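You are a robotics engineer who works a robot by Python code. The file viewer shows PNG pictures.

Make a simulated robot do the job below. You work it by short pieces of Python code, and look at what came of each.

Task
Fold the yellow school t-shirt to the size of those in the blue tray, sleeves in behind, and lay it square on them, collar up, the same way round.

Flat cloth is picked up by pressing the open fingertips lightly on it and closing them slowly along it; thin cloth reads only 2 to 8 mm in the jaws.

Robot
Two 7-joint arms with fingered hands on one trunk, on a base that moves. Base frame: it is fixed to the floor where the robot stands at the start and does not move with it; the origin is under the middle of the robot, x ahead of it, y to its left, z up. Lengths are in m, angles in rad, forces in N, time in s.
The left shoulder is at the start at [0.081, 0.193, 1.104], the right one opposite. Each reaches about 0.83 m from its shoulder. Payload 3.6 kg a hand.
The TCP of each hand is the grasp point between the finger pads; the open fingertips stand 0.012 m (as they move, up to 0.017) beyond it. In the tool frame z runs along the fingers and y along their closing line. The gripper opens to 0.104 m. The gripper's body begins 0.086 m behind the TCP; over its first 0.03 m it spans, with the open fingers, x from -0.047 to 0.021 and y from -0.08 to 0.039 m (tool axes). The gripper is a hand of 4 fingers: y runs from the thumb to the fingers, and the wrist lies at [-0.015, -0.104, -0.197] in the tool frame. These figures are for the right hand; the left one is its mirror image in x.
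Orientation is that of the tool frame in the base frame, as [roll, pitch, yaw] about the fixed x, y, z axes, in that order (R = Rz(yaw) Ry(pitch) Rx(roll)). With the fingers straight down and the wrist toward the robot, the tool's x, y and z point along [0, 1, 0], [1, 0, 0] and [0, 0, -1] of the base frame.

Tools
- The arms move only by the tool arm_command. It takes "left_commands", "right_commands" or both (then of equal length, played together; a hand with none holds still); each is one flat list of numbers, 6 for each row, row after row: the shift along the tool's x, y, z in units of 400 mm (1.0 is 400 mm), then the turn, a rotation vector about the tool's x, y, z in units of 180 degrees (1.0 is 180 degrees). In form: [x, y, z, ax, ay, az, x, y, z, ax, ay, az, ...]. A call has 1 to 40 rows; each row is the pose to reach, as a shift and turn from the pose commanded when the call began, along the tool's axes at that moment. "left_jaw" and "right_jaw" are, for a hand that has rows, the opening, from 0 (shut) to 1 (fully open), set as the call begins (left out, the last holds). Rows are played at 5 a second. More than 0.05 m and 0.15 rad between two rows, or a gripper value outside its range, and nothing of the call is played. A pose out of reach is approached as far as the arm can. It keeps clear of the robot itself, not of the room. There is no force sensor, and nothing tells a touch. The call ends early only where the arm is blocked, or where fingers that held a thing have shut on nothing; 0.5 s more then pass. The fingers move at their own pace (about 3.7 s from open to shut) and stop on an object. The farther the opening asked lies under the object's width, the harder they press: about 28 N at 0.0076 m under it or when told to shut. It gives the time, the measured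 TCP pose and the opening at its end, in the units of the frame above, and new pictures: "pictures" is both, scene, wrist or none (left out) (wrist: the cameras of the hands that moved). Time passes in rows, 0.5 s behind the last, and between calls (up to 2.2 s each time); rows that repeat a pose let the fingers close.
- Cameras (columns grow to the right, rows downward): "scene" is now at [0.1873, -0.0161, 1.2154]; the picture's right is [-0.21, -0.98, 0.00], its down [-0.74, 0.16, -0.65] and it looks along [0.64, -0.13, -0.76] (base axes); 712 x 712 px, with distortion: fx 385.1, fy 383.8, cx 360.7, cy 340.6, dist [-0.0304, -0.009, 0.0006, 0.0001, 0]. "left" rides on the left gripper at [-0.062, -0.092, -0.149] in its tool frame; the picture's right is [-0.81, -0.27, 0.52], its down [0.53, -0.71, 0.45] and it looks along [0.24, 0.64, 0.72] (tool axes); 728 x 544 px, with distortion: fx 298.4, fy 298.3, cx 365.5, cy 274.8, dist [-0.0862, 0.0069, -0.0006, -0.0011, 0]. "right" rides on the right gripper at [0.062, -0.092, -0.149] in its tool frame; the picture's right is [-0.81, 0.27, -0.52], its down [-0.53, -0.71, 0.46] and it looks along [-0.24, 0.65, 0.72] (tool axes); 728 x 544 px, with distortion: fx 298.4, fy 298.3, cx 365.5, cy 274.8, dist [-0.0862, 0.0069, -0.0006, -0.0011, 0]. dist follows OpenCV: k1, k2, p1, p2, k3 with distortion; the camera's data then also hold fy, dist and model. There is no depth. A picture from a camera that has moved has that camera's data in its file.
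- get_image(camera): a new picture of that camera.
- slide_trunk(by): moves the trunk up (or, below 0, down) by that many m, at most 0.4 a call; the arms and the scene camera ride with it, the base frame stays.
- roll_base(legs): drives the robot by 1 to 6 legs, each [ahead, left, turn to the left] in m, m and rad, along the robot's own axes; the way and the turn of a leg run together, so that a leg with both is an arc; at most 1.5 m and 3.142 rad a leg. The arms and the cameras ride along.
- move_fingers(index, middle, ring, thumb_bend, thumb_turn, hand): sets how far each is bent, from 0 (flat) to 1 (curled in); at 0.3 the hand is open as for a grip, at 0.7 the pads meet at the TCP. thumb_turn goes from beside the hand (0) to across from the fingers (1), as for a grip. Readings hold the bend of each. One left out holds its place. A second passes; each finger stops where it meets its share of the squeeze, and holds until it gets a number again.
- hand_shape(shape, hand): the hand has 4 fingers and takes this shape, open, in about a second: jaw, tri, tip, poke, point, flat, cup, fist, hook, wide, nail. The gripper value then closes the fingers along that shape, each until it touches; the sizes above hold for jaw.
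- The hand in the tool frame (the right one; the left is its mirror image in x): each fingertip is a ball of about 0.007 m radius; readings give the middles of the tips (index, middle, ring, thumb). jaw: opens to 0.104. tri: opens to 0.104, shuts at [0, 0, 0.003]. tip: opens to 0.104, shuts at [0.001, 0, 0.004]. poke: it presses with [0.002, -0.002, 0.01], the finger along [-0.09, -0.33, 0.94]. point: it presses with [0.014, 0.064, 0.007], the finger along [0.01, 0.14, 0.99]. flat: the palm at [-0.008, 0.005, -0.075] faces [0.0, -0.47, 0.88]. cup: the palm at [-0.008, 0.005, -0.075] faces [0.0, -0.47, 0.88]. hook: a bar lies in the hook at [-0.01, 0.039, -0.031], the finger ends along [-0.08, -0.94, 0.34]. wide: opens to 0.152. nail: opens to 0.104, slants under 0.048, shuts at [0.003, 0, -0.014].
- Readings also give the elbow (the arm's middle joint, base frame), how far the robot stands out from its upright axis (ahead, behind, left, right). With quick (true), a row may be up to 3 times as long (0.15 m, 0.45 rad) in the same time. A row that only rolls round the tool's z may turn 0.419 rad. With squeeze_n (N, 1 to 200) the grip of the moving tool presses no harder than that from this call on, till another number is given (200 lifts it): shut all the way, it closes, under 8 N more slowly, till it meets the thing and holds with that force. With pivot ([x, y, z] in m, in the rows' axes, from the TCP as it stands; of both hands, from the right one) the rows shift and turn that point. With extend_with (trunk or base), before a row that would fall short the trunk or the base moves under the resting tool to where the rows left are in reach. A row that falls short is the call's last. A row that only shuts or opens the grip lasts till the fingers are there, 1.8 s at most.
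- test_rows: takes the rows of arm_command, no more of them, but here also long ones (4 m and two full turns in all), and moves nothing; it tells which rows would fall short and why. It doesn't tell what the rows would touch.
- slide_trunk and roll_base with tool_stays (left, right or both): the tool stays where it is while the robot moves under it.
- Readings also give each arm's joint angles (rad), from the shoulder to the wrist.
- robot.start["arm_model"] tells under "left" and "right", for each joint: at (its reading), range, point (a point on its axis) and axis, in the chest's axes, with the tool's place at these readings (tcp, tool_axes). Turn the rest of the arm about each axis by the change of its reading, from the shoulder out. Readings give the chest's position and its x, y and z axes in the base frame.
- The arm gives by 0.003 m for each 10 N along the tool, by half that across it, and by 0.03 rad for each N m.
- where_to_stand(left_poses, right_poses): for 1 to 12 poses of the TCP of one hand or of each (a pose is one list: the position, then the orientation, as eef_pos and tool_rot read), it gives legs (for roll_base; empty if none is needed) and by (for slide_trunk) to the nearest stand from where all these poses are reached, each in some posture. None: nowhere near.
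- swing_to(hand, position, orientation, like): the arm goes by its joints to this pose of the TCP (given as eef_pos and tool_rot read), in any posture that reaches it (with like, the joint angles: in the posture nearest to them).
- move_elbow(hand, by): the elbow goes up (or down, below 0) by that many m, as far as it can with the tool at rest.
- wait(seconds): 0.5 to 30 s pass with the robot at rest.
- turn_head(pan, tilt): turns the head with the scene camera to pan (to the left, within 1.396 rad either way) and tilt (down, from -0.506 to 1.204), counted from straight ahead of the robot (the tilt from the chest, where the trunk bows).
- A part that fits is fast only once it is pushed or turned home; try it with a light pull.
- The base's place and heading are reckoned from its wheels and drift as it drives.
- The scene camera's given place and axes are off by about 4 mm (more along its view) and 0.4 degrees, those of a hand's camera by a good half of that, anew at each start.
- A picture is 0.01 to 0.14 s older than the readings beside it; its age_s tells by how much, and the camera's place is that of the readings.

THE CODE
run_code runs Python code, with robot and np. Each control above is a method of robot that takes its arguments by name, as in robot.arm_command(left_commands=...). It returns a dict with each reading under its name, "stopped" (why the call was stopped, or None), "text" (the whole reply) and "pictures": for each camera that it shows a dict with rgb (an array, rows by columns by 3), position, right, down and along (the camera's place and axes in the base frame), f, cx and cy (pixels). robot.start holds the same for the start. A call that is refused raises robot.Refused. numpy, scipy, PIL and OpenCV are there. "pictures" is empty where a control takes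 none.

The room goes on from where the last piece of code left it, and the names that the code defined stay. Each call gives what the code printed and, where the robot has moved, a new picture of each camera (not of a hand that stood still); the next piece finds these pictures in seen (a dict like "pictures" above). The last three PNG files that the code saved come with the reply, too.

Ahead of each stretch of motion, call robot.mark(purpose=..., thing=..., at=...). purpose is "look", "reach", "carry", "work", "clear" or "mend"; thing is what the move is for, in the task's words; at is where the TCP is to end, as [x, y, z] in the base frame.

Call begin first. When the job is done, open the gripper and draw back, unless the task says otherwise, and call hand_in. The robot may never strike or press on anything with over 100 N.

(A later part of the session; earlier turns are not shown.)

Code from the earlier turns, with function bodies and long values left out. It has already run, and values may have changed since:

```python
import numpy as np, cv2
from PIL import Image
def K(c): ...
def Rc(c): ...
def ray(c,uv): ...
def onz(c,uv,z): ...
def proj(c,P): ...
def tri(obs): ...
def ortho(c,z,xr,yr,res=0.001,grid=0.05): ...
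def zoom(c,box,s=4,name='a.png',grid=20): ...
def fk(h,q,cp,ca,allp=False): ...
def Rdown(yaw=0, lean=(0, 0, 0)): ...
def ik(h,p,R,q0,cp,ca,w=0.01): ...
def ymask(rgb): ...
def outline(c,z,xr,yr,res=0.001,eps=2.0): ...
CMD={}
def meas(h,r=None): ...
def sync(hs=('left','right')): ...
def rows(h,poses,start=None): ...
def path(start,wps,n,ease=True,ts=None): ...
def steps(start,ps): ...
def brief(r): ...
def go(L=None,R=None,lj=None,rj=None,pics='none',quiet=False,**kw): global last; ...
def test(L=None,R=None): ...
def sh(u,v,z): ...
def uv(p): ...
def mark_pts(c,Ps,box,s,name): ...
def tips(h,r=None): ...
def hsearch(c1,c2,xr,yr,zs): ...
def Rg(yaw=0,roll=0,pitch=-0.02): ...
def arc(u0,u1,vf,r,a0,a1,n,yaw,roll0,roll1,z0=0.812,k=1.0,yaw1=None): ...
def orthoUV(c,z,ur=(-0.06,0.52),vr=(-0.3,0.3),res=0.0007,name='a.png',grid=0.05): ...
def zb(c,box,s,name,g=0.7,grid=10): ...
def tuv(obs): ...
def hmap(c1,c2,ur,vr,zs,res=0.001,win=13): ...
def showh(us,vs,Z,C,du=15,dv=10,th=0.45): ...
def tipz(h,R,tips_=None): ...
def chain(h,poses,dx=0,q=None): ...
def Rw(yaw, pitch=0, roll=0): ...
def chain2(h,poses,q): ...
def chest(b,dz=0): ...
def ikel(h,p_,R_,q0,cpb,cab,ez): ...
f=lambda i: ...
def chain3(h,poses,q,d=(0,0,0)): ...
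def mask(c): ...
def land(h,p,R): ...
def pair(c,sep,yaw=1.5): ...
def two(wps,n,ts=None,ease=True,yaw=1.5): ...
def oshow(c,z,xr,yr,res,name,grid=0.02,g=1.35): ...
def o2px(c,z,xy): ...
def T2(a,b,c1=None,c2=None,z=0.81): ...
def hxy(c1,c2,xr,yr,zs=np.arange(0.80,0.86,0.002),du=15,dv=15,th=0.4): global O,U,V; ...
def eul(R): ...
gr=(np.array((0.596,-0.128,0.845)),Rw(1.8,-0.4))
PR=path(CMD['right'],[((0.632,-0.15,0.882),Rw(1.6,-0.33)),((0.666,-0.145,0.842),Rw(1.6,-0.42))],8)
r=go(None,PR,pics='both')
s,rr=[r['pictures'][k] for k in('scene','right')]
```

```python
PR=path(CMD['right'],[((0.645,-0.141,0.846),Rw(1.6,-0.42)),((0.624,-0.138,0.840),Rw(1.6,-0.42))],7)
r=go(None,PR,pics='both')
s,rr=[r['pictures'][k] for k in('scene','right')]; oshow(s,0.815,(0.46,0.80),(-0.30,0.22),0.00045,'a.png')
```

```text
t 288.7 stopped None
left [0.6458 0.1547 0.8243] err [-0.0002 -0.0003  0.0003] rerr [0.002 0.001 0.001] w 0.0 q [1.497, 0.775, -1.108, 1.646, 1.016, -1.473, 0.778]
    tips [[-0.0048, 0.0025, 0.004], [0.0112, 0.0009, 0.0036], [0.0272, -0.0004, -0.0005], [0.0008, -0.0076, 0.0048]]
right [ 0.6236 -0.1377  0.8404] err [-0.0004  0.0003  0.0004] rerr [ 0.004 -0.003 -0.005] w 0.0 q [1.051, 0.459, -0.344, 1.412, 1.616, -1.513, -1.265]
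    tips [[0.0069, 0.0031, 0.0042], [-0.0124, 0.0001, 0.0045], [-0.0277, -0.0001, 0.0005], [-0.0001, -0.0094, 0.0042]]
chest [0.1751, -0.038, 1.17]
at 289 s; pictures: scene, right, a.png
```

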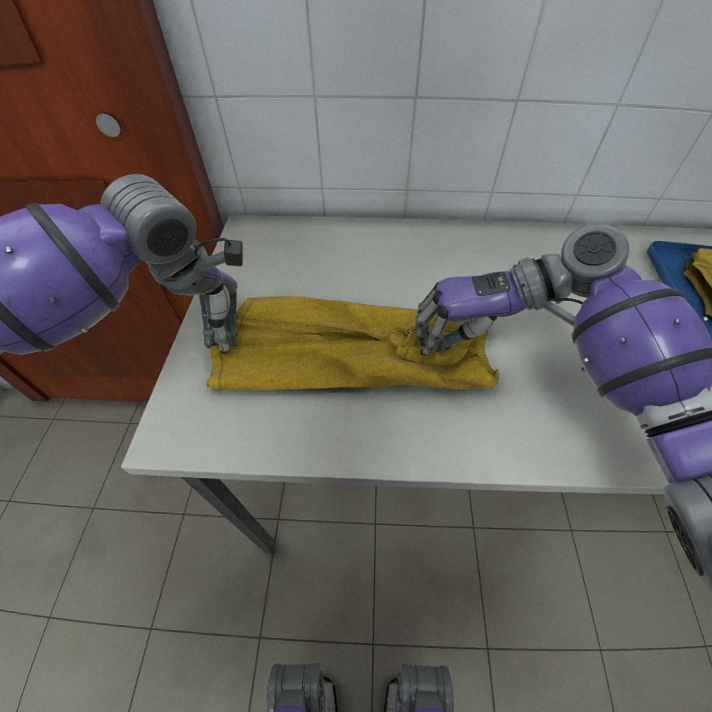

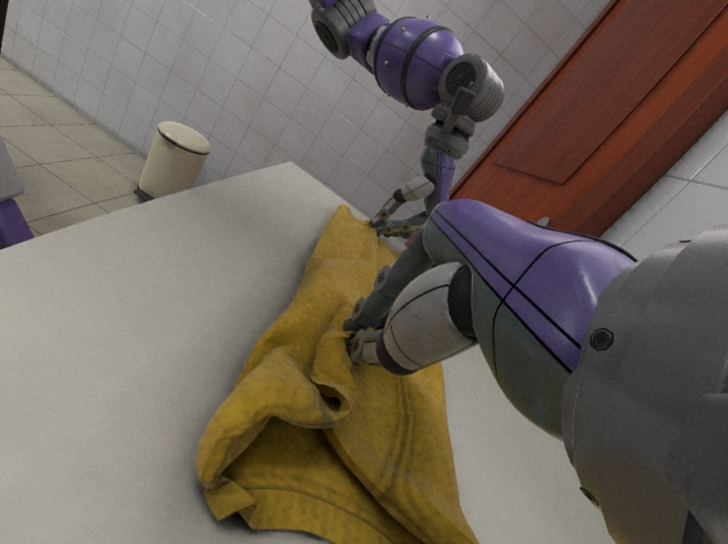

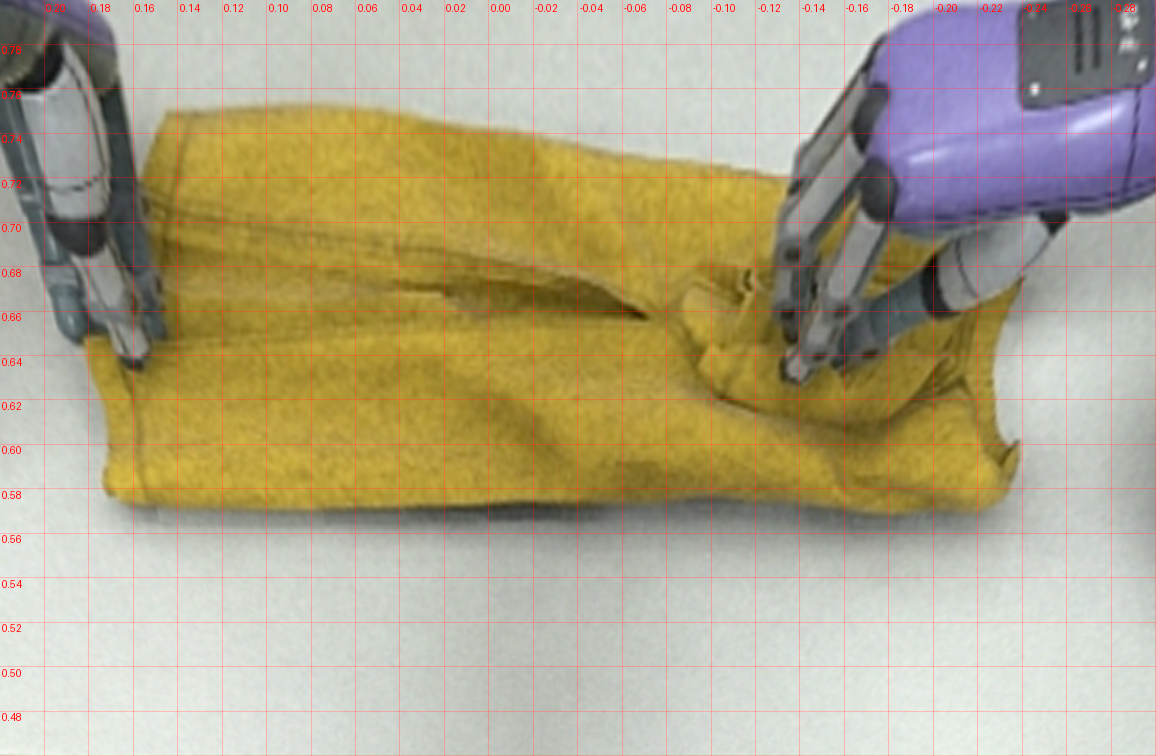

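```python
pr,Rr=CMD['right']
PR=path(CMD['right'],[(pr+[0.0,-0.004,0.005],Rr),(pr+[0.004,-0.016,0.025],Rr),((0.635,-0.175,0.925),Rw(1.25,-0.15))],12,ts=[0,0.33,0.58,1],ease=False)
print(steps(CMD['right'],PR)); test(R=PR)
robot.mark(purpose='mend',thing='sleeve of the yellow t-shirt',at=[0.635,-0.175,0.925])
r=go(None,PR,rj=0.36,pics='both')
s,rr=[r['pictures'][k] for k in('scene','right')]; zb(s,(370,295,510,405),8,'a.png'); zb(rr,(140,230,400,480),4,'b.png')
```

```text
(np.float64(0.015), 0.088)
every row is in reach
right fingertips at the last pose, as now bent (base frame): [[0.629, -0.169, 0.922], [0.647, -0.178, 0.92], [0.662, -0.184, 0.924], [0.632, -0.184, 0.92]]
t 292.4 stopped None
left [0.6458 0.1547 0.8242] err [-0.0002 -0.0003  0.0002] rerr [0.002 0.001 0.001] w 0.0 q [1.497, 0.775, -1.108, 1.646, 1.016, -1.473, 0.778]
    tips [[-0.0048, 0.0025, 0.004], [0.0112, 0.0009, 0.0036], [0.0272, -0.0004, -0.0005], [0.0008, -0.0076, 0.0048]]
right [ 0.6345 -0.1751  0.9252] err [-0.0005 -0.0001  0.0002] rerr [ 0.002  0.001 -0.002] w 0.0366 q [1.155, 0.606, -0.358, 1.763, 1.377, -1.51, -0.639]
    tips [[0.0055, 0.0263, 0.0043], [-0.0114, 0.0266, 0.0039], [-0.0283, 0.0263, 0.0003], [-0.0003, -0.0267, 0.0027]]
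chest [0.175, -0.038, 1.17]
at 292 s; pictures: scene, right, a.png, b.png
```

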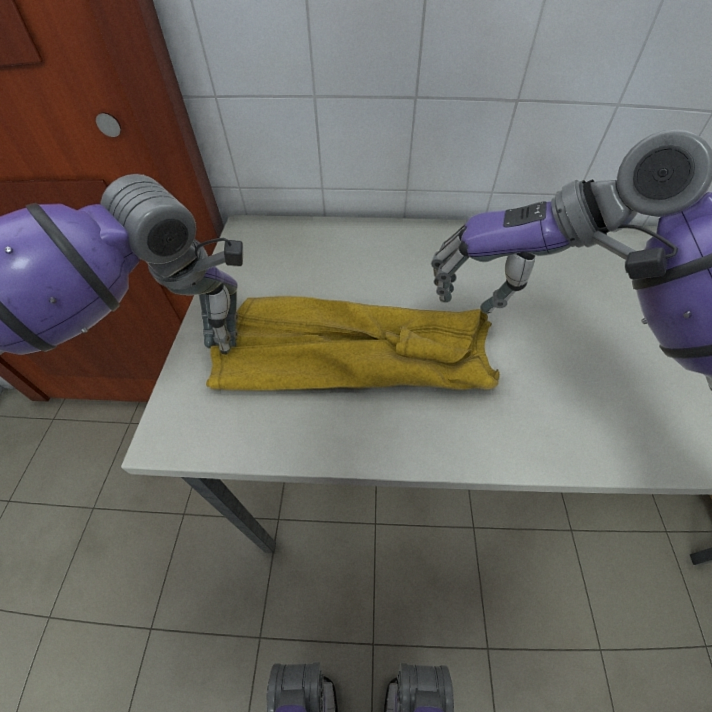

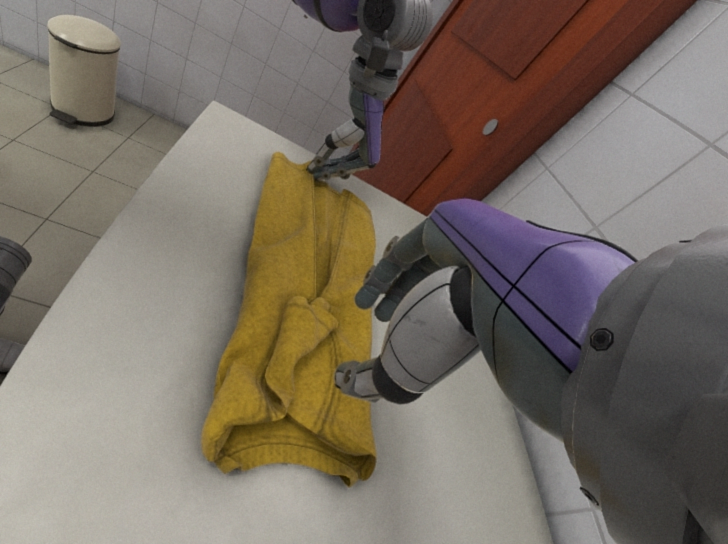

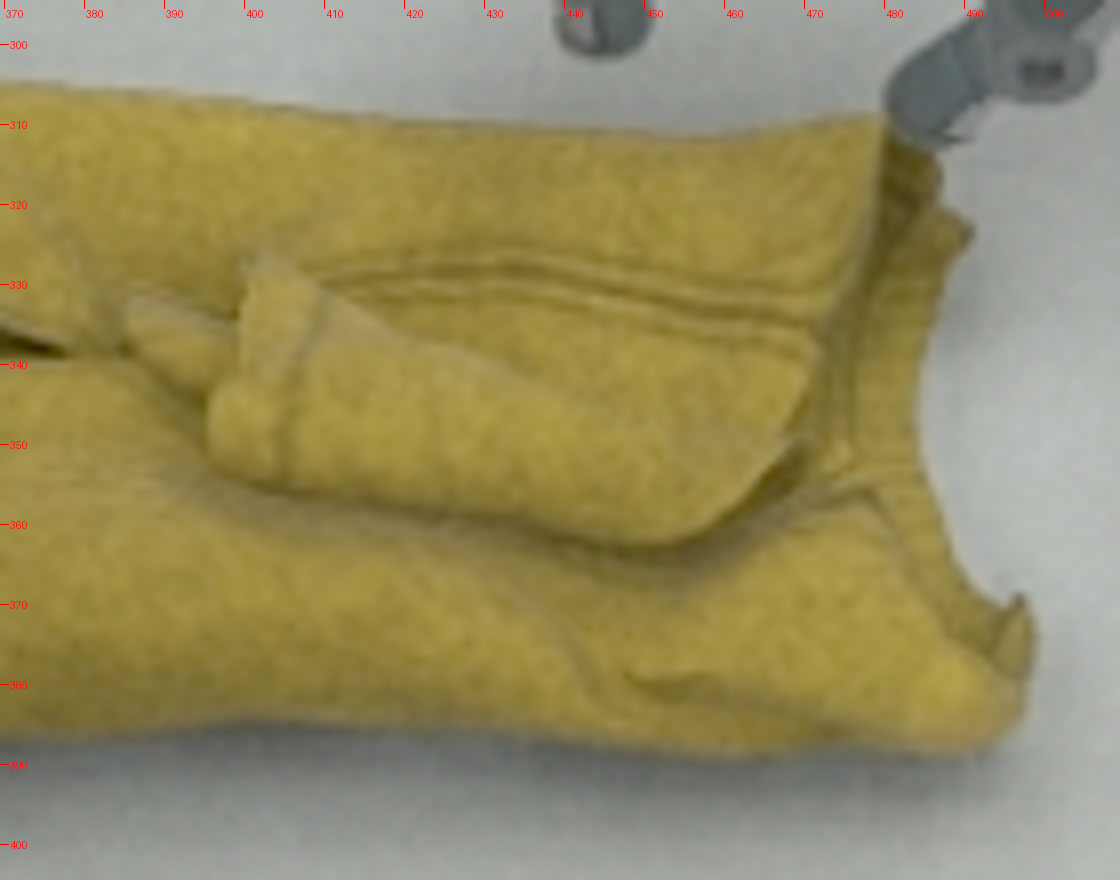

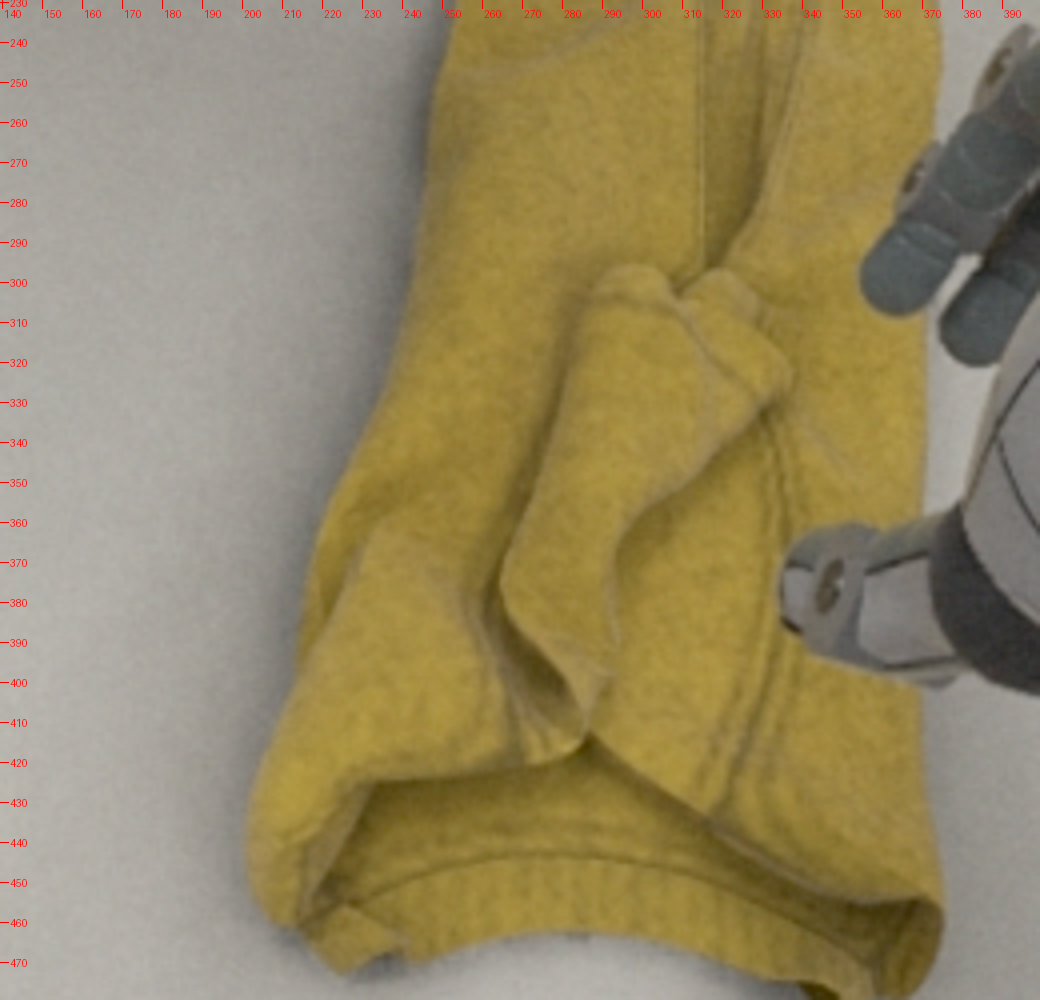

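```python
print('corner',tri([(s,(397,348)),(rr,(297,296))]),'far corner',tri([(s,(402,326)),(rr,(337,324))]),'inner',tri([(s,(386,332)),(rr,(320,297))]))
print('bend',tri([(s,(453,362)),(rr,(265,378))]),'armhole top',tri([(s,(477,356)),(rr,(270,420))]))
hxy(s,rr,(0.55,0.73),(-0.26,0.0),du=10,dv=10,zs=np.arange(0.80,0.875,0.002))
```

```text
corner (array([ 0.625 , -0.0947,  0.8353]), [0.0005, 0.0005]) far corner (array([ 0.675 , -0.1066,  0.8246]), [0.0009, 0.0009]) inner (array([ 0.6548, -0.0817,  0.8306]), [0.0037, 0.0037])
bend (array([ 0.6078, -0.1739,  0.8242]), [0.0003, 0.0003]) armhole top (array([ 0.6128, -0.2074,  0.8317]), [0.0001, 0.0001])
        -5  -15  -25  -35  -45  -55  -65  -75  -85  -95 -105 -115 -125 -135 -145 -155 -165 -175 -185 -195 -205 -215 -225 -235 -245 -255
  725   34    .    .    .    .    .    .    .   16   16   16   16    .    .    .    .    .   40   40   40   40    .   72    .    .    .
  715    .    .    .    .    .    .    .    .    .   18   18   18   18    .    .    .    .    .   40   40   42    .    .    .    .    .
  705    .    .    .    .   44    .    .    .    .   18   18   18   18    .    .    .    .    .    .   40    .    .   32    .   14   14
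  695   22   24    .    .   44    .    .    .   12    .    .    .   18   18    .    .    .    .    .   22   24   32   32   34    .   14
  685   22   24   20   20   18   18   16   14    .    0    .    .   20   20    .   68   70    0    0    0   26   28   26    .    6   14
  675   20   22    4   22   20   18   18   20    .    .   30   26   26   24    .   70    .   14   16   18   22   22   20    .    0    0
  665   20   18    6   24   22   18   18    .    .   32   32   28   28   26    .    .   14   14   14   18   22   22   20    0    0    0
  655   50   50    .    .    .   18   18   26   26    .   32   30   28   28    .    .   10   12   14   18   20   20   20    0    0   18
  645   52   52    .    .    .    .   20   26   26   50    .    .   28   30   32   32    .    .    .   18   20   22    .    0    0   20
  635   50   52   38   40   40   38   24   28    .    .   38   38   38    .   34   36   36    .    .    .   20   24   26    0    0   20
  625   48   46   46   42   44   40    .    .   32   34   36   36   36   36   36   36   38   32   34   32    .    .   50    0    0   10
  615    .   26   26   26   26   38   36    .   32   32   32   32   28   26   26   26   24   30   36   36   34    .    .    .    .   10
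  605    .    .   26    .   28   30   30   30   32   32   32   30   28   28   26   24   24   26   34   34   34    .    .    .   10   10
  595    .    .   24   24    .    .   30   32   32   34   34   32   30   30   26   22   22   24   32   36   34   34   36    .   10    8
  585   14   14   12   14   14   10    8    .    8   10   10    6   30   30   26   20   22   24   24   36   36   34   32    .    2    4
  575   14   14   12   12   12   10    8    8   10   10    8    8    8   10   12   16   38    0    0    4   12   12    .    4    4    8
  565   14   14   12   12   12   10    6    4   10   10   10    6    8   10   12   14   12    0    2    4   12   12   10    8    .   12
  555   12   12   12   12    8   10   12    4   12   10   12   12   12    8    8   12    8    4    4    6    8   10   10   12   14   12
at 292 s; pictures: none, as the robot has not moved
```

```python
g0=(np.array((0.634,-0.186,0.8235)),Rw(-0.03,0.12))
PR=path(CMD['right'],[(g0[0]+[0,0.002,0.045],Rw(0.1,0.1)),g0],14,ts=[0,0.72,1])
PR2=path(g0,[(np.array((0.634,-0.186,0.8215)),Rw(-0.03,0.03))],10,ease=False)
print(steps(CMD['right'],PR)); test(R=PR+PR2)
T_=np.array([[0.006,0.033,0.004],[-0.011,0.033,0.004],[-0.028,0.033,0],[0,-0.034,0.003]])@g0[1].T+g0[0]; print(T_)
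mark_pts(s,T_,(370,295,510,405),8,'a.png')
```

```text
(np.float64(0.011), 0.152)
every row is in reach
right fingertips at the last pose, as now bent (base frame): [[0.66, -0.18, 0.817], [0.659, -0.197, 0.817], [0.659, -0.214, 0.821], [0.607, -0.185, 0.819]]
[[ 0.6664 -0.181   0.8156]
 [ 0.6659 -0.198   0.8156]
 [ 0.6659 -0.215   0.8195]
 [ 0.5999 -0.185   0.8246]]
at 292 s; pictures: scene, a.png
```

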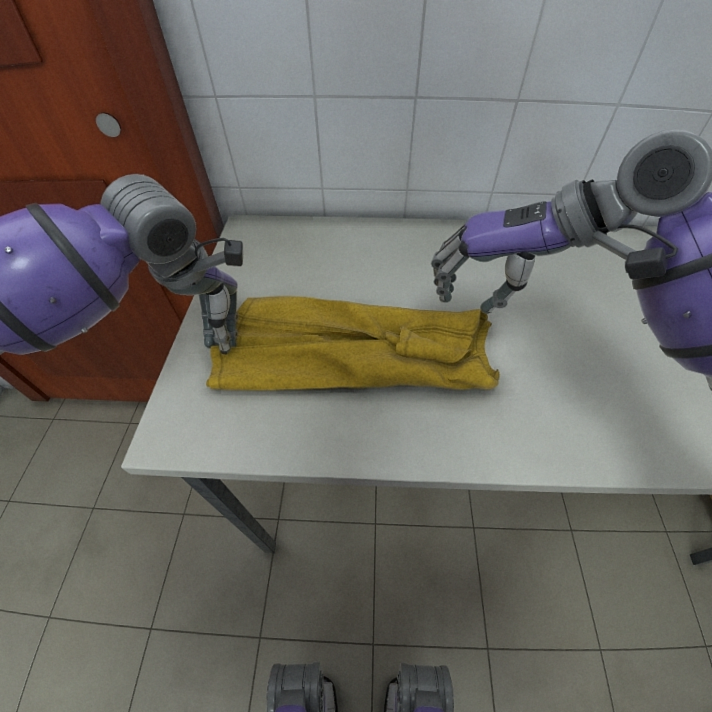

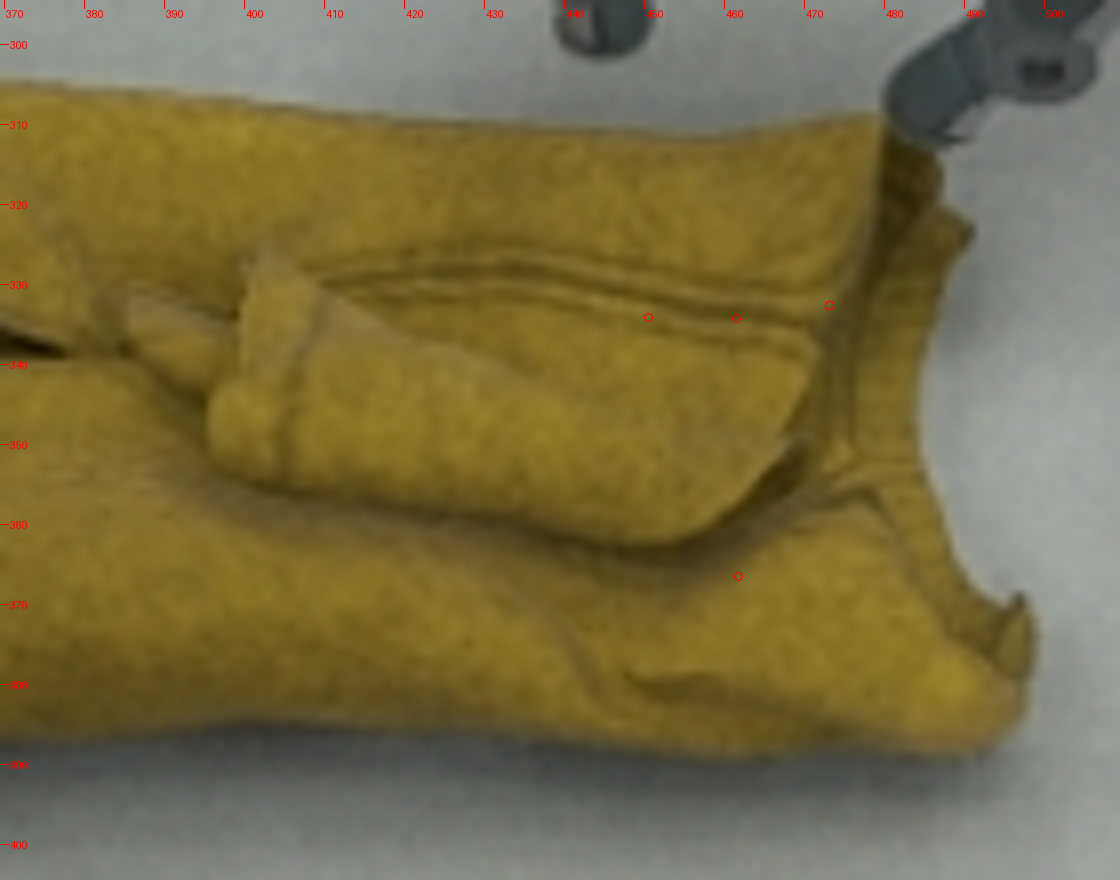

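```python
g0=(np.array((0.634,-0.183,0.8235)),Rw(0.15,0.12))
PR=path(CMD['right'],[(g0[0]+[0,0.002,0.045],Rw(0.27,0.1)),g0],14,ts=[0,0.72,1])
PR2=path(g0,[(np.array((0.634,-0.183,0.8215)),Rw(0.1,0.03))],10,ease=False)
print(steps(CMD['right'],PR))
robot.mark(purpose='work',thing='side folds of the yellow t-shirt',at=[0.634,-0.183,0.8215])
r=go(None,PR,rj=0.5)
r=go(None,PR2,rj=0.97,pics='both')
s,rr=[r['pictures'][k] for k in('scene','right')]; oshow(s,0.815,(0.46,0.80),(-0.30,0.22),0.00045,'a.png')
```

```text
(np.float64(0.011), 0.131)
t 295.5 stopped None
left [0.6458 0.1547 0.8243] err [-0.0002 -0.0003  0.0003] rerr [0.002 0.001 0.001] w 0.0 q [1.497, 0.775, -1.108, 1.646, 1.016, -1.473, 0.778]
    tips [[-0.0048, 0.0025, 0.004], [0.0112, 0.0009, 0.0036], [0.0272, -0.0004, -0.0005], [0.0008, -0.0076, 0.0048]]
right [ 0.6338 -0.183   0.8235] err [-0.0002 -0.      0.    ] rerr [ 0.006 -0.004  0.001] w 0.0485 q [0.977, 0.504, -0.534, 1.937, 0.471, -1.567, 0.494]
    tips [[0.0061, 0.0319, 0.0035], [-0.0112, 0.0335, 0.0036], [-0.0283, 0.0326, 0.0001], [0.0008, -0.033, 0.0031]]
chest [0.175, -0.038, 1.17]
t 297.7 stopped None
left [0.6458 0.1546 0.8243] err [-0.0002 -0.0004  0.0003] rerr [0.002 0.001 0.001] w 0.0 q [1.497, 0.775, -1.108, 1.646, 1.016, -1.473, 0.778]
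    tips [[-0.0048, 0.0025, 0.004], [0.0112, 0.0009, 0.0036], [0.0272, -0.0004, -0.0005], [0.0008, -0.0076, 0.0048]]
right [ 0.6332 -0.1822  0.822 ] err [-0.0008  0.0008  0.0005] rerr [ 0.003 -0.    -0.001] w 0.0977 q [0.916, 0.511, -0.532, 2.002, 0.372, -1.511, 0.562]
    tips [[0.0068, 0.056, 0.0037], [-0.0101, 0.0577, 0.0042], [-0.0276, 0.0577, 0.0016], [-0.0001, -0.0584, 0.0022]]
chest [0.1749, -0.0381, 1.17]
at 298 s; pictures: scene, right, a.png
```

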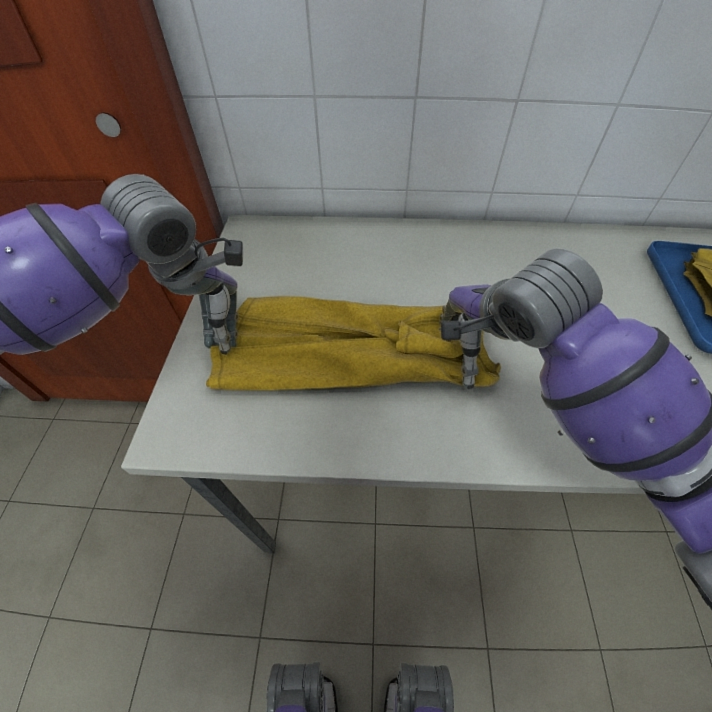

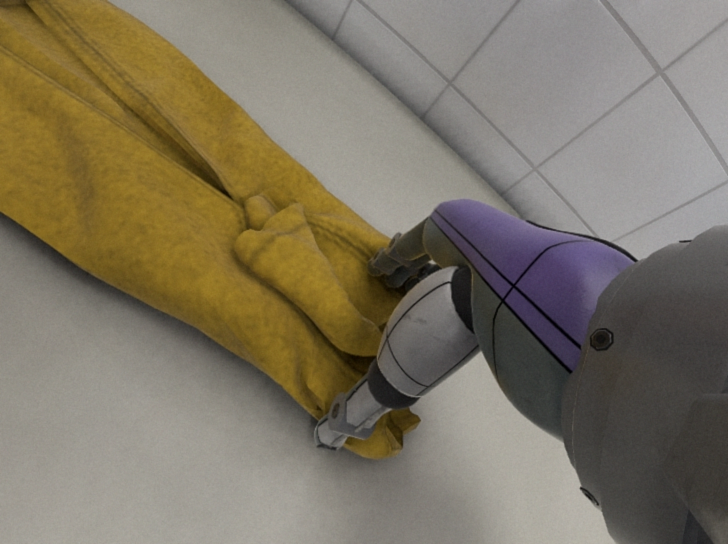

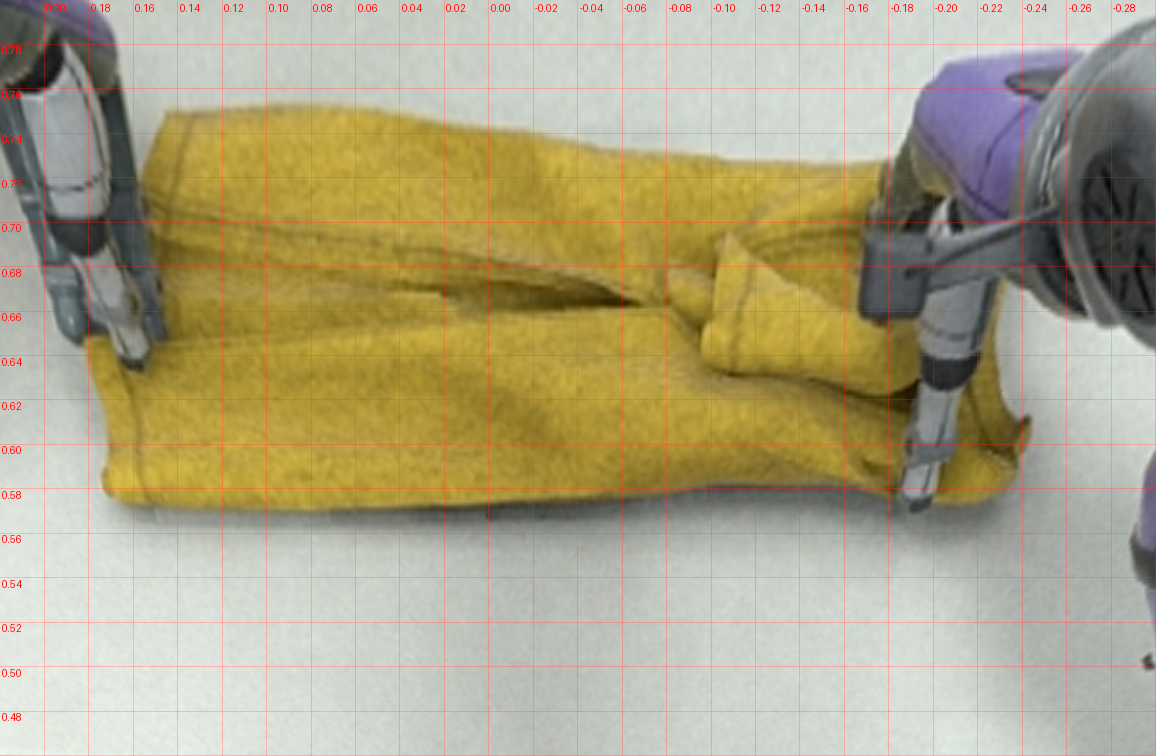

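```python
print('corner',tri([(s,(396,349)),(rr,(234,245))]),'far corner',tri([(s,(401,323)),(rr,(299,204))]))
g0=(np.array((0.639,-0.112,0.839)),Rw(0.0,0.1))
p0=CMD['right'][0]
PR=path(CMD['right'],[(p0+[0,0.003,0.04],Rw(0.08,0.03)),(g0[0]+[0,-0.012,0.04],Rw(0.02,0.08)),g0],17,ts=[0,0.2,0.75,1],ease=False)
print(steps(CMD['right'],PR)); test(R=PR)
T_=np.array([[0.006,0.025,0.004],[-0.011,0.025,0.004],[-0.028,0.025,0],[0,-0.026,0.003]])@g0[1].T+g0[0]; print(T_)
mark_pts(s,T_,(370,295,510,405),8,'a.png'); mark_pts(rr,T_,(190,170,420,420),4,'b.png')
```

```text
corner (array([ 0.6257, -0.094 ,  0.8309]), [0.0012, 0.0012]) far corner (array([ 0.6741, -0.1042,  0.8337]), [0.0, 0.0])
(np.float64(0.015), 0.008)
every row is in reach
right fingertips at the last pose, as now bent (base frame): [[0.694, -0.106, 0.83], [0.696, -0.123, 0.829], [0.697, -0.14, 0.832], [0.581, -0.112, 0.843]]
[[ 0.6635 -0.106   0.8325]
 [ 0.6635 -0.123   0.8325]
 [ 0.6639 -0.14    0.8365]
 [ 0.6128 -0.112   0.8386]]
at 298 s; pictures: scene, a.png, b.png
```

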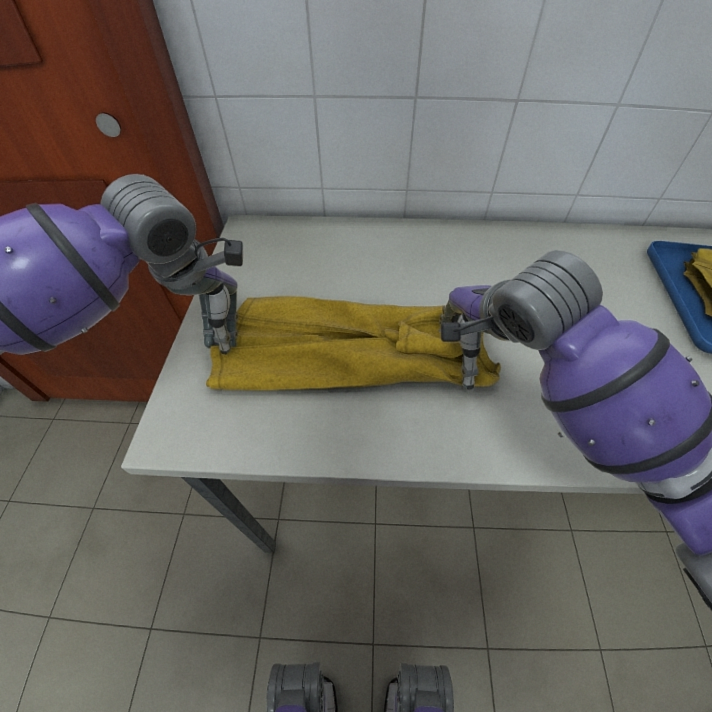

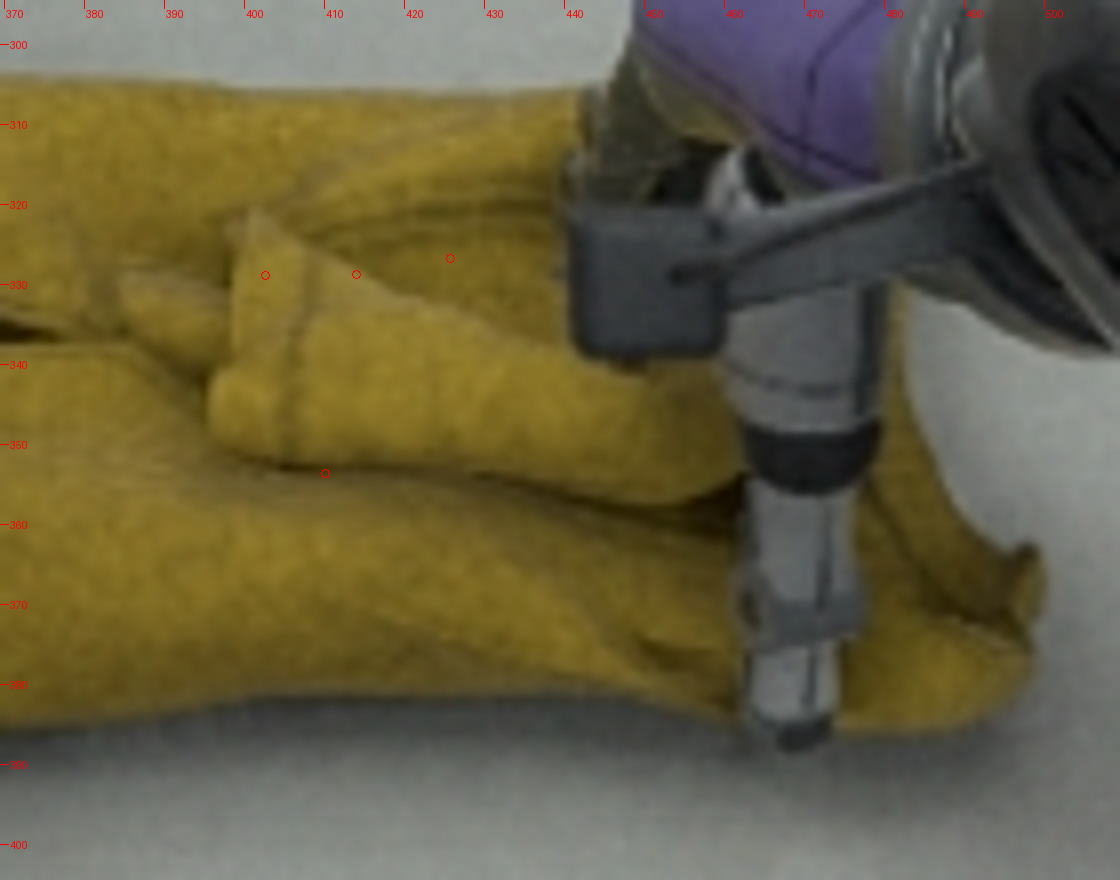

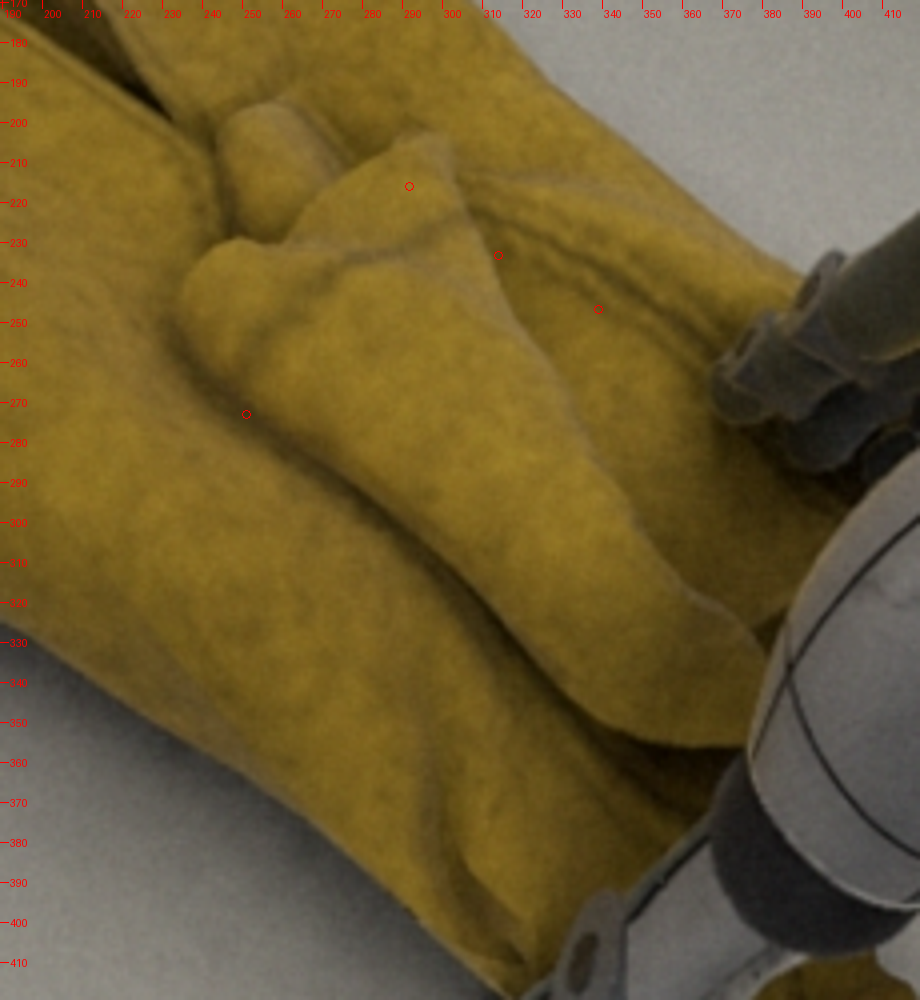

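```python
g0=(np.array((0.637,-0.110,0.8365)),Rw(0.0,0.05))
PR=path(CMD['right'],[(p0+[0,0.003,0.04],Rw(0.08,0.03)),(g0[0]+[0,-0.012,0.04],Rw(0.02,0.05)),g0],16,ts=[0,0.2,0.75,1],ease=False)
robot.mark(purpose='mend',thing='sleeve of the yellow t-shirt',at=[float(v) for v in g0[0]])
r=go(None,PR,rj=0.35)
PR=path(CMD['right'],[(np.array((0.640,-0.110,0.834)),g0[1])],7,ease=False); PR+=[PR[-1]]
r=go(None,PR,rj=0,squeeze_n=11,pics='both')
s,rr=[r['pictures'][k] for k in('scene','right')]; zb(rr,(240,230,440,430),5,'a.png')
```

```text
t 301.4 stopped None
left [0.6458 0.1546 0.8243] err [-0.0002 -0.0004  0.0003] rerr [0.002 0.001 0.001] w 0.0 q [1.499, 0.775, -1.108, 1.648, 1.016, -1.475, 0.78]
    tips [[-0.0048, 0.0025, 0.004], [0.0112, 0.0009, 0.0036], [0.0272, -0.0004, -0.0005], [0.0008, -0.0076, 0.0048]]
right [ 0.637  -0.1095  0.837 ] err [0.     0.0005 0.0005] rerr [0.002 0.003 0.002] w 0.0355 q [1.038, 0.319, -0.677, 1.943, 0.218, -1.686, 0.73]
    tips [[0.0061, 0.0249, 0.0041], [-0.0114, 0.0263, 0.0042], [-0.0278, 0.0262, 0.0005], [-0.0003, -0.0256, 0.0037]]
chest [0.1751, -0.0381, 1.1695]
t 305.2 stopped None
left [0.6458 0.1546 0.8243] err [-0.0002 -0.0004  0.0003] rerr [0.002 0.001 0.001] w 0.0 q [1.499, 0.775, -1.108, 1.648, 1.016, -1.475, 0.78]
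    tips [[-0.0048, 0.0025, 0.004], [0.0112, 0.0009, 0.0036], [0.0272, -0.0004, -0.0005], [0.0008, -0.0076, 0.0048]]
right [ 0.6396 -0.1094  0.8347] err [-0.0004  0.0006  0.0007] rerr [0.004 0.001 0.001] w 0.0 q [1.038, 0.318, -0.675, 1.93, 0.216, -1.674, 0.726]
    tips [[0.0084, 0.0044, 0.0046], [-0.0111, 0.0024, 0.0036], [-0.0276, 0.0, -0.0003], [0.0002, -0.0082, 0.0043]]
chest [0.1751, -0.0381, 1.1695]
at 305 s; pictures: scene, right, a.png
```

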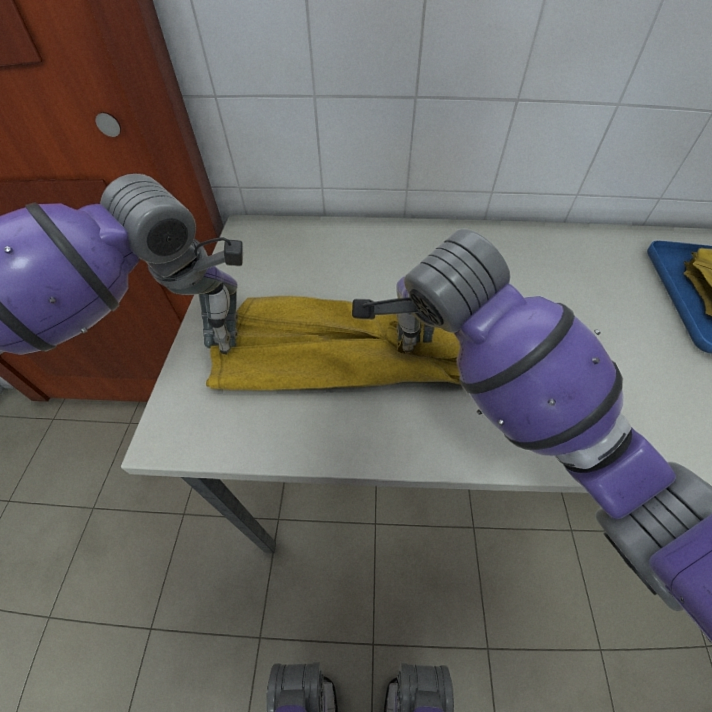

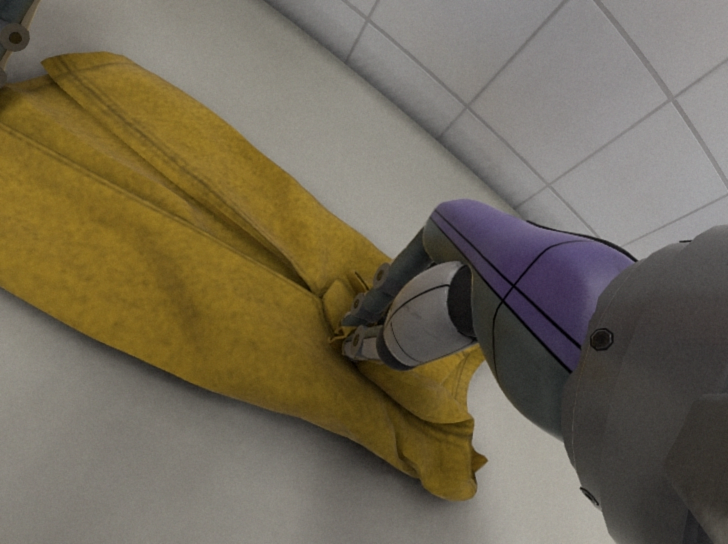

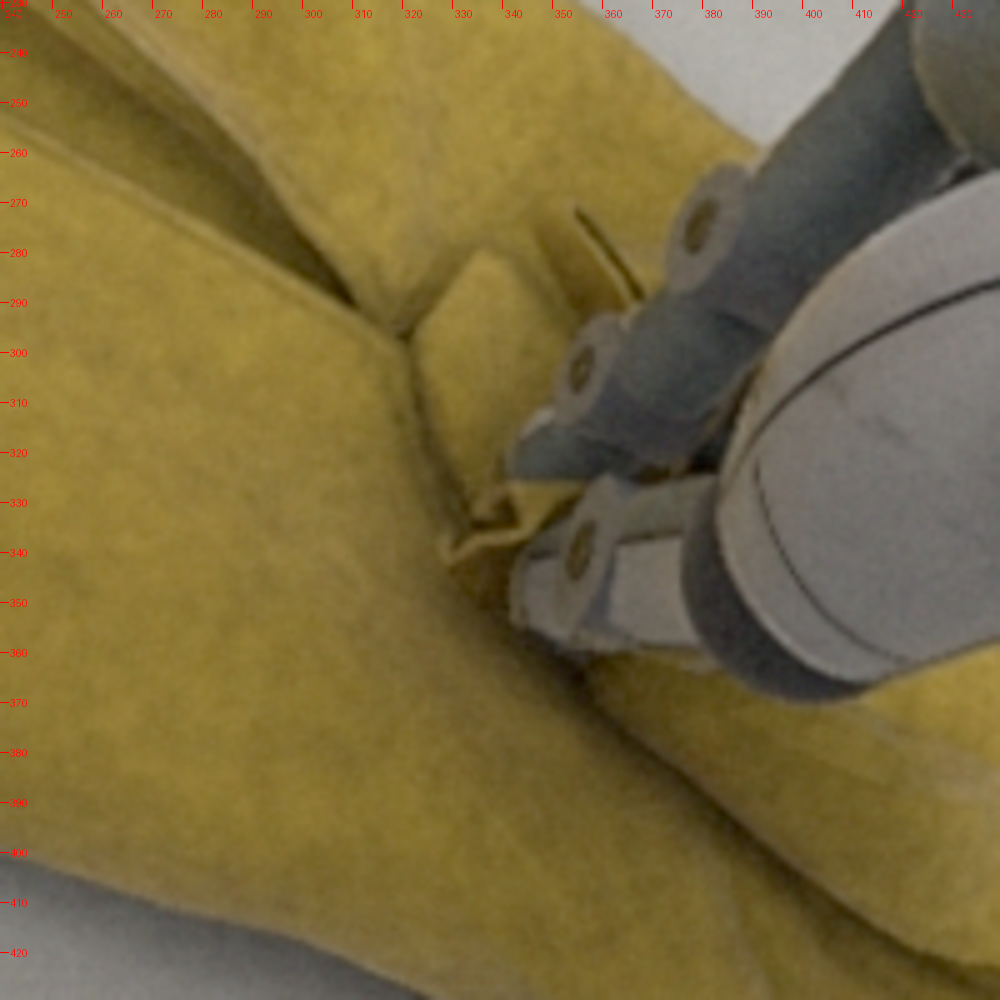

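```python
PR=path(CMD['right'],[((0.625,-0.12,0.89),Rw(0.12,0.0)),((0.585,-0.135,0.935),Rw(0.28,-0.05)),((0.545,-0.138,0.932),Rw(0.35,-0.05))],13)
print(steps(CMD['right'],PR)); test(R=PR)
r=go(None,PR,pics='both')
s,rr=[r['pictures'][k] for k in('scene','right')]; zb(s,(340,270,540,430),5,'a.png')
```

```text
(np.float64(0.019), 0.044)
every row is in reach
right fingertips at the last pose, as now bent (base frame): [[0.547, -0.129, 0.927], [0.552, -0.147, 0.928], [0.554, -0.164, 0.932], [0.537, -0.14, 0.928]]
t 308.2 stopped None
left [0.6457 0.1544 0.8244] err [-0.0003 -0.0006  0.0004] rerr [-0.     0.001  0.002] w 0.0 q [1.497, 0.775, -1.108, 1.646, 1.016, -1.473, 0.78]
    tips [[-0.0048, 0.0025, 0.004], [0.0112, 0.0009, 0.0036], [0.0272, -0.0004, -0.0005], [0.0008, -0.0076, 0.0048]]
right [ 0.5446 -0.1377  0.9318] err [-0.0004  0.0003 -0.0002] rerr [ 0.006 -0.003 -0.003] w 0.0 q [0.981, 0.531, -0.496, 2.457, 0.559, -1.817, 0.571]
    tips [[0.0084, 0.0062, 0.0052], [-0.0111, 0.0024, 0.0036], [-0.0276, 0.0, -0.0003], [0.001, -0.0078, 0.0046]]
chest [0.175, -0.0381, 1.1699]
at 308 s; pictures: scene, right, a.png
```

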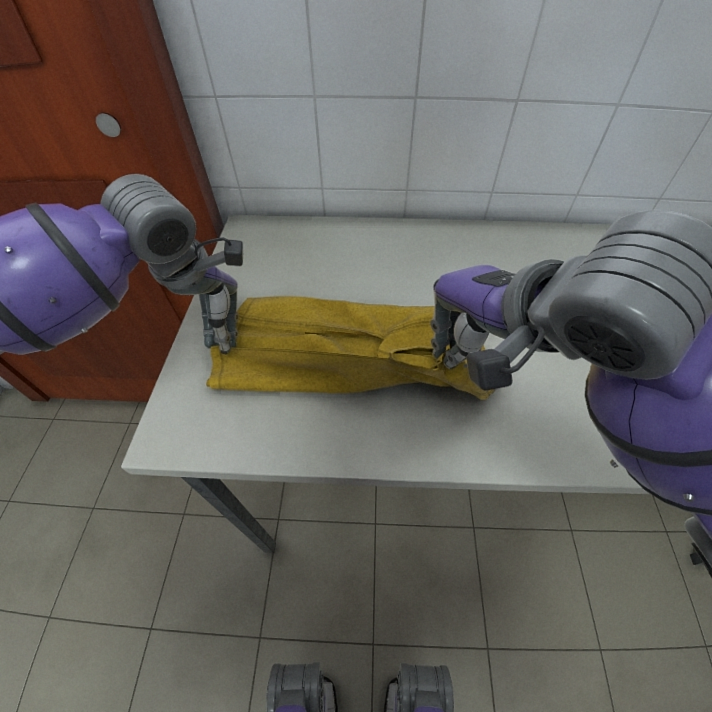

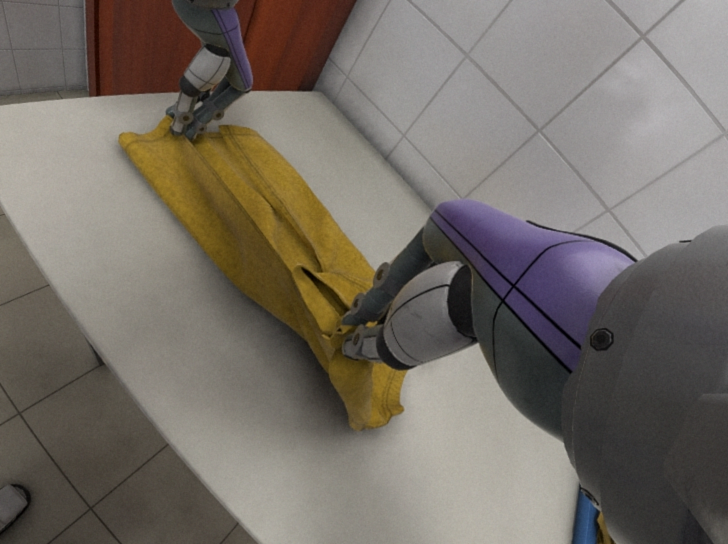

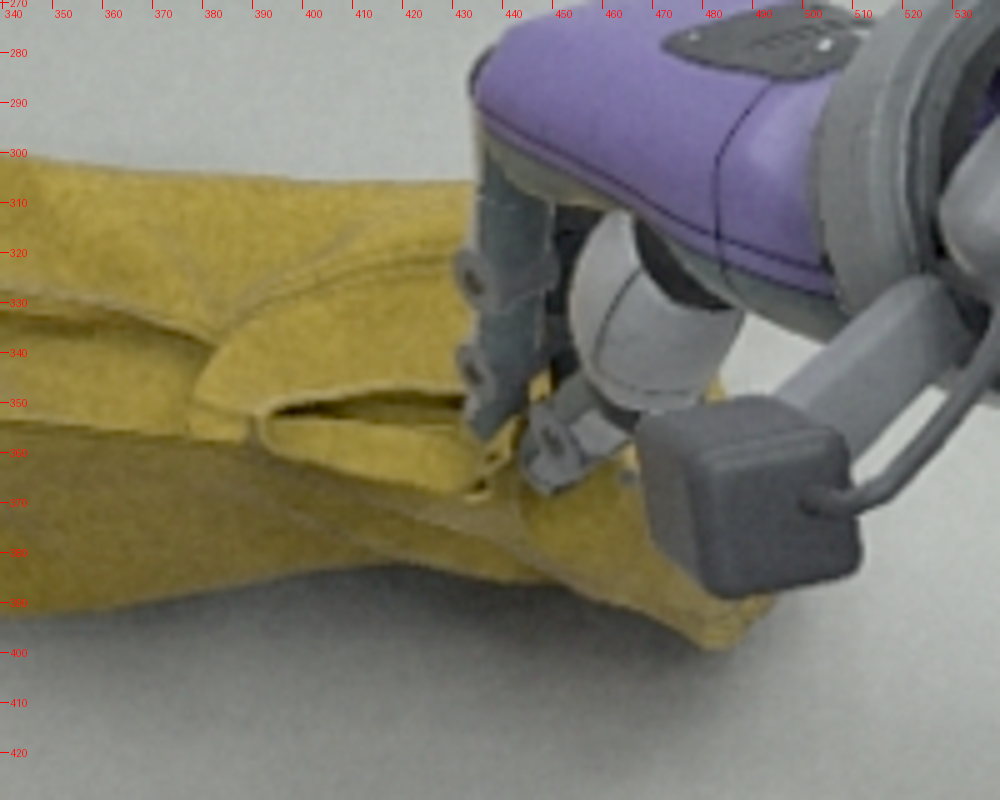

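```python
PR=path(CMD['right'],[((0.52,-0.137,0.912),Rw(0.38,-0.02)),((0.502,-0.135,0.878),Rw(0.42,0.02))],7)
print(steps(CMD['right'],PR)); test(R=PR)
r=go(None,PR,pics='both')
s,rr=[r['pictures'][k] for k in('scene','right')]; l=robot.get_image(camera='left')['pictures']['left']; Image.fromarray(l['rgb']).save('b.png'); oshow(s,0.815,(0.46,0.80),(-0.30,0.22),0.00045,'a.png')
```

```text
(np.float64(0.013), 0.019)
every row is in reach
right fingertips at the last pose, as now bent (base frame): [[0.504, -0.125, 0.873], [0.509, -0.143, 0.874], [0.513, -0.16, 0.877], [0.495, -0.137, 0.874]]
t 310.2 stopped None
left [0.6457 0.1545 0.8243] err [-0.0003 -0.0005  0.0003] rerr [-0.     0.001  0.002] w 0.0 q [1.497, 0.775, -1.108, 1.646, 1.016, -1.473, 0.78]
    tips [[-0.0048, 0.0025, 0.004], [0.0112, 0.0009, 0.0036], [0.0272, -0.0004, -0.0005], [0.0008, -0.0076, 0.0048]]
right [ 0.5015 -0.1348  0.8781] err [-0.0005  0.0002  0.0001] rerr [ 0.006  0.003 -0.005] w 0.0 q [0.806, 0.593, -0.555, 2.506, 0.506, -1.723, 0.545]
    tips [[0.0084, 0.0062, 0.0052], [-0.0111, 0.0024, 0.0036], [-0.0286, 0.0007, 0.0012], [0.001, -0.0078, 0.0046]]
chest [0.1751, -0.038, 1.1699]
at 310 s; pictures: scene, right, b.png, a.png
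```

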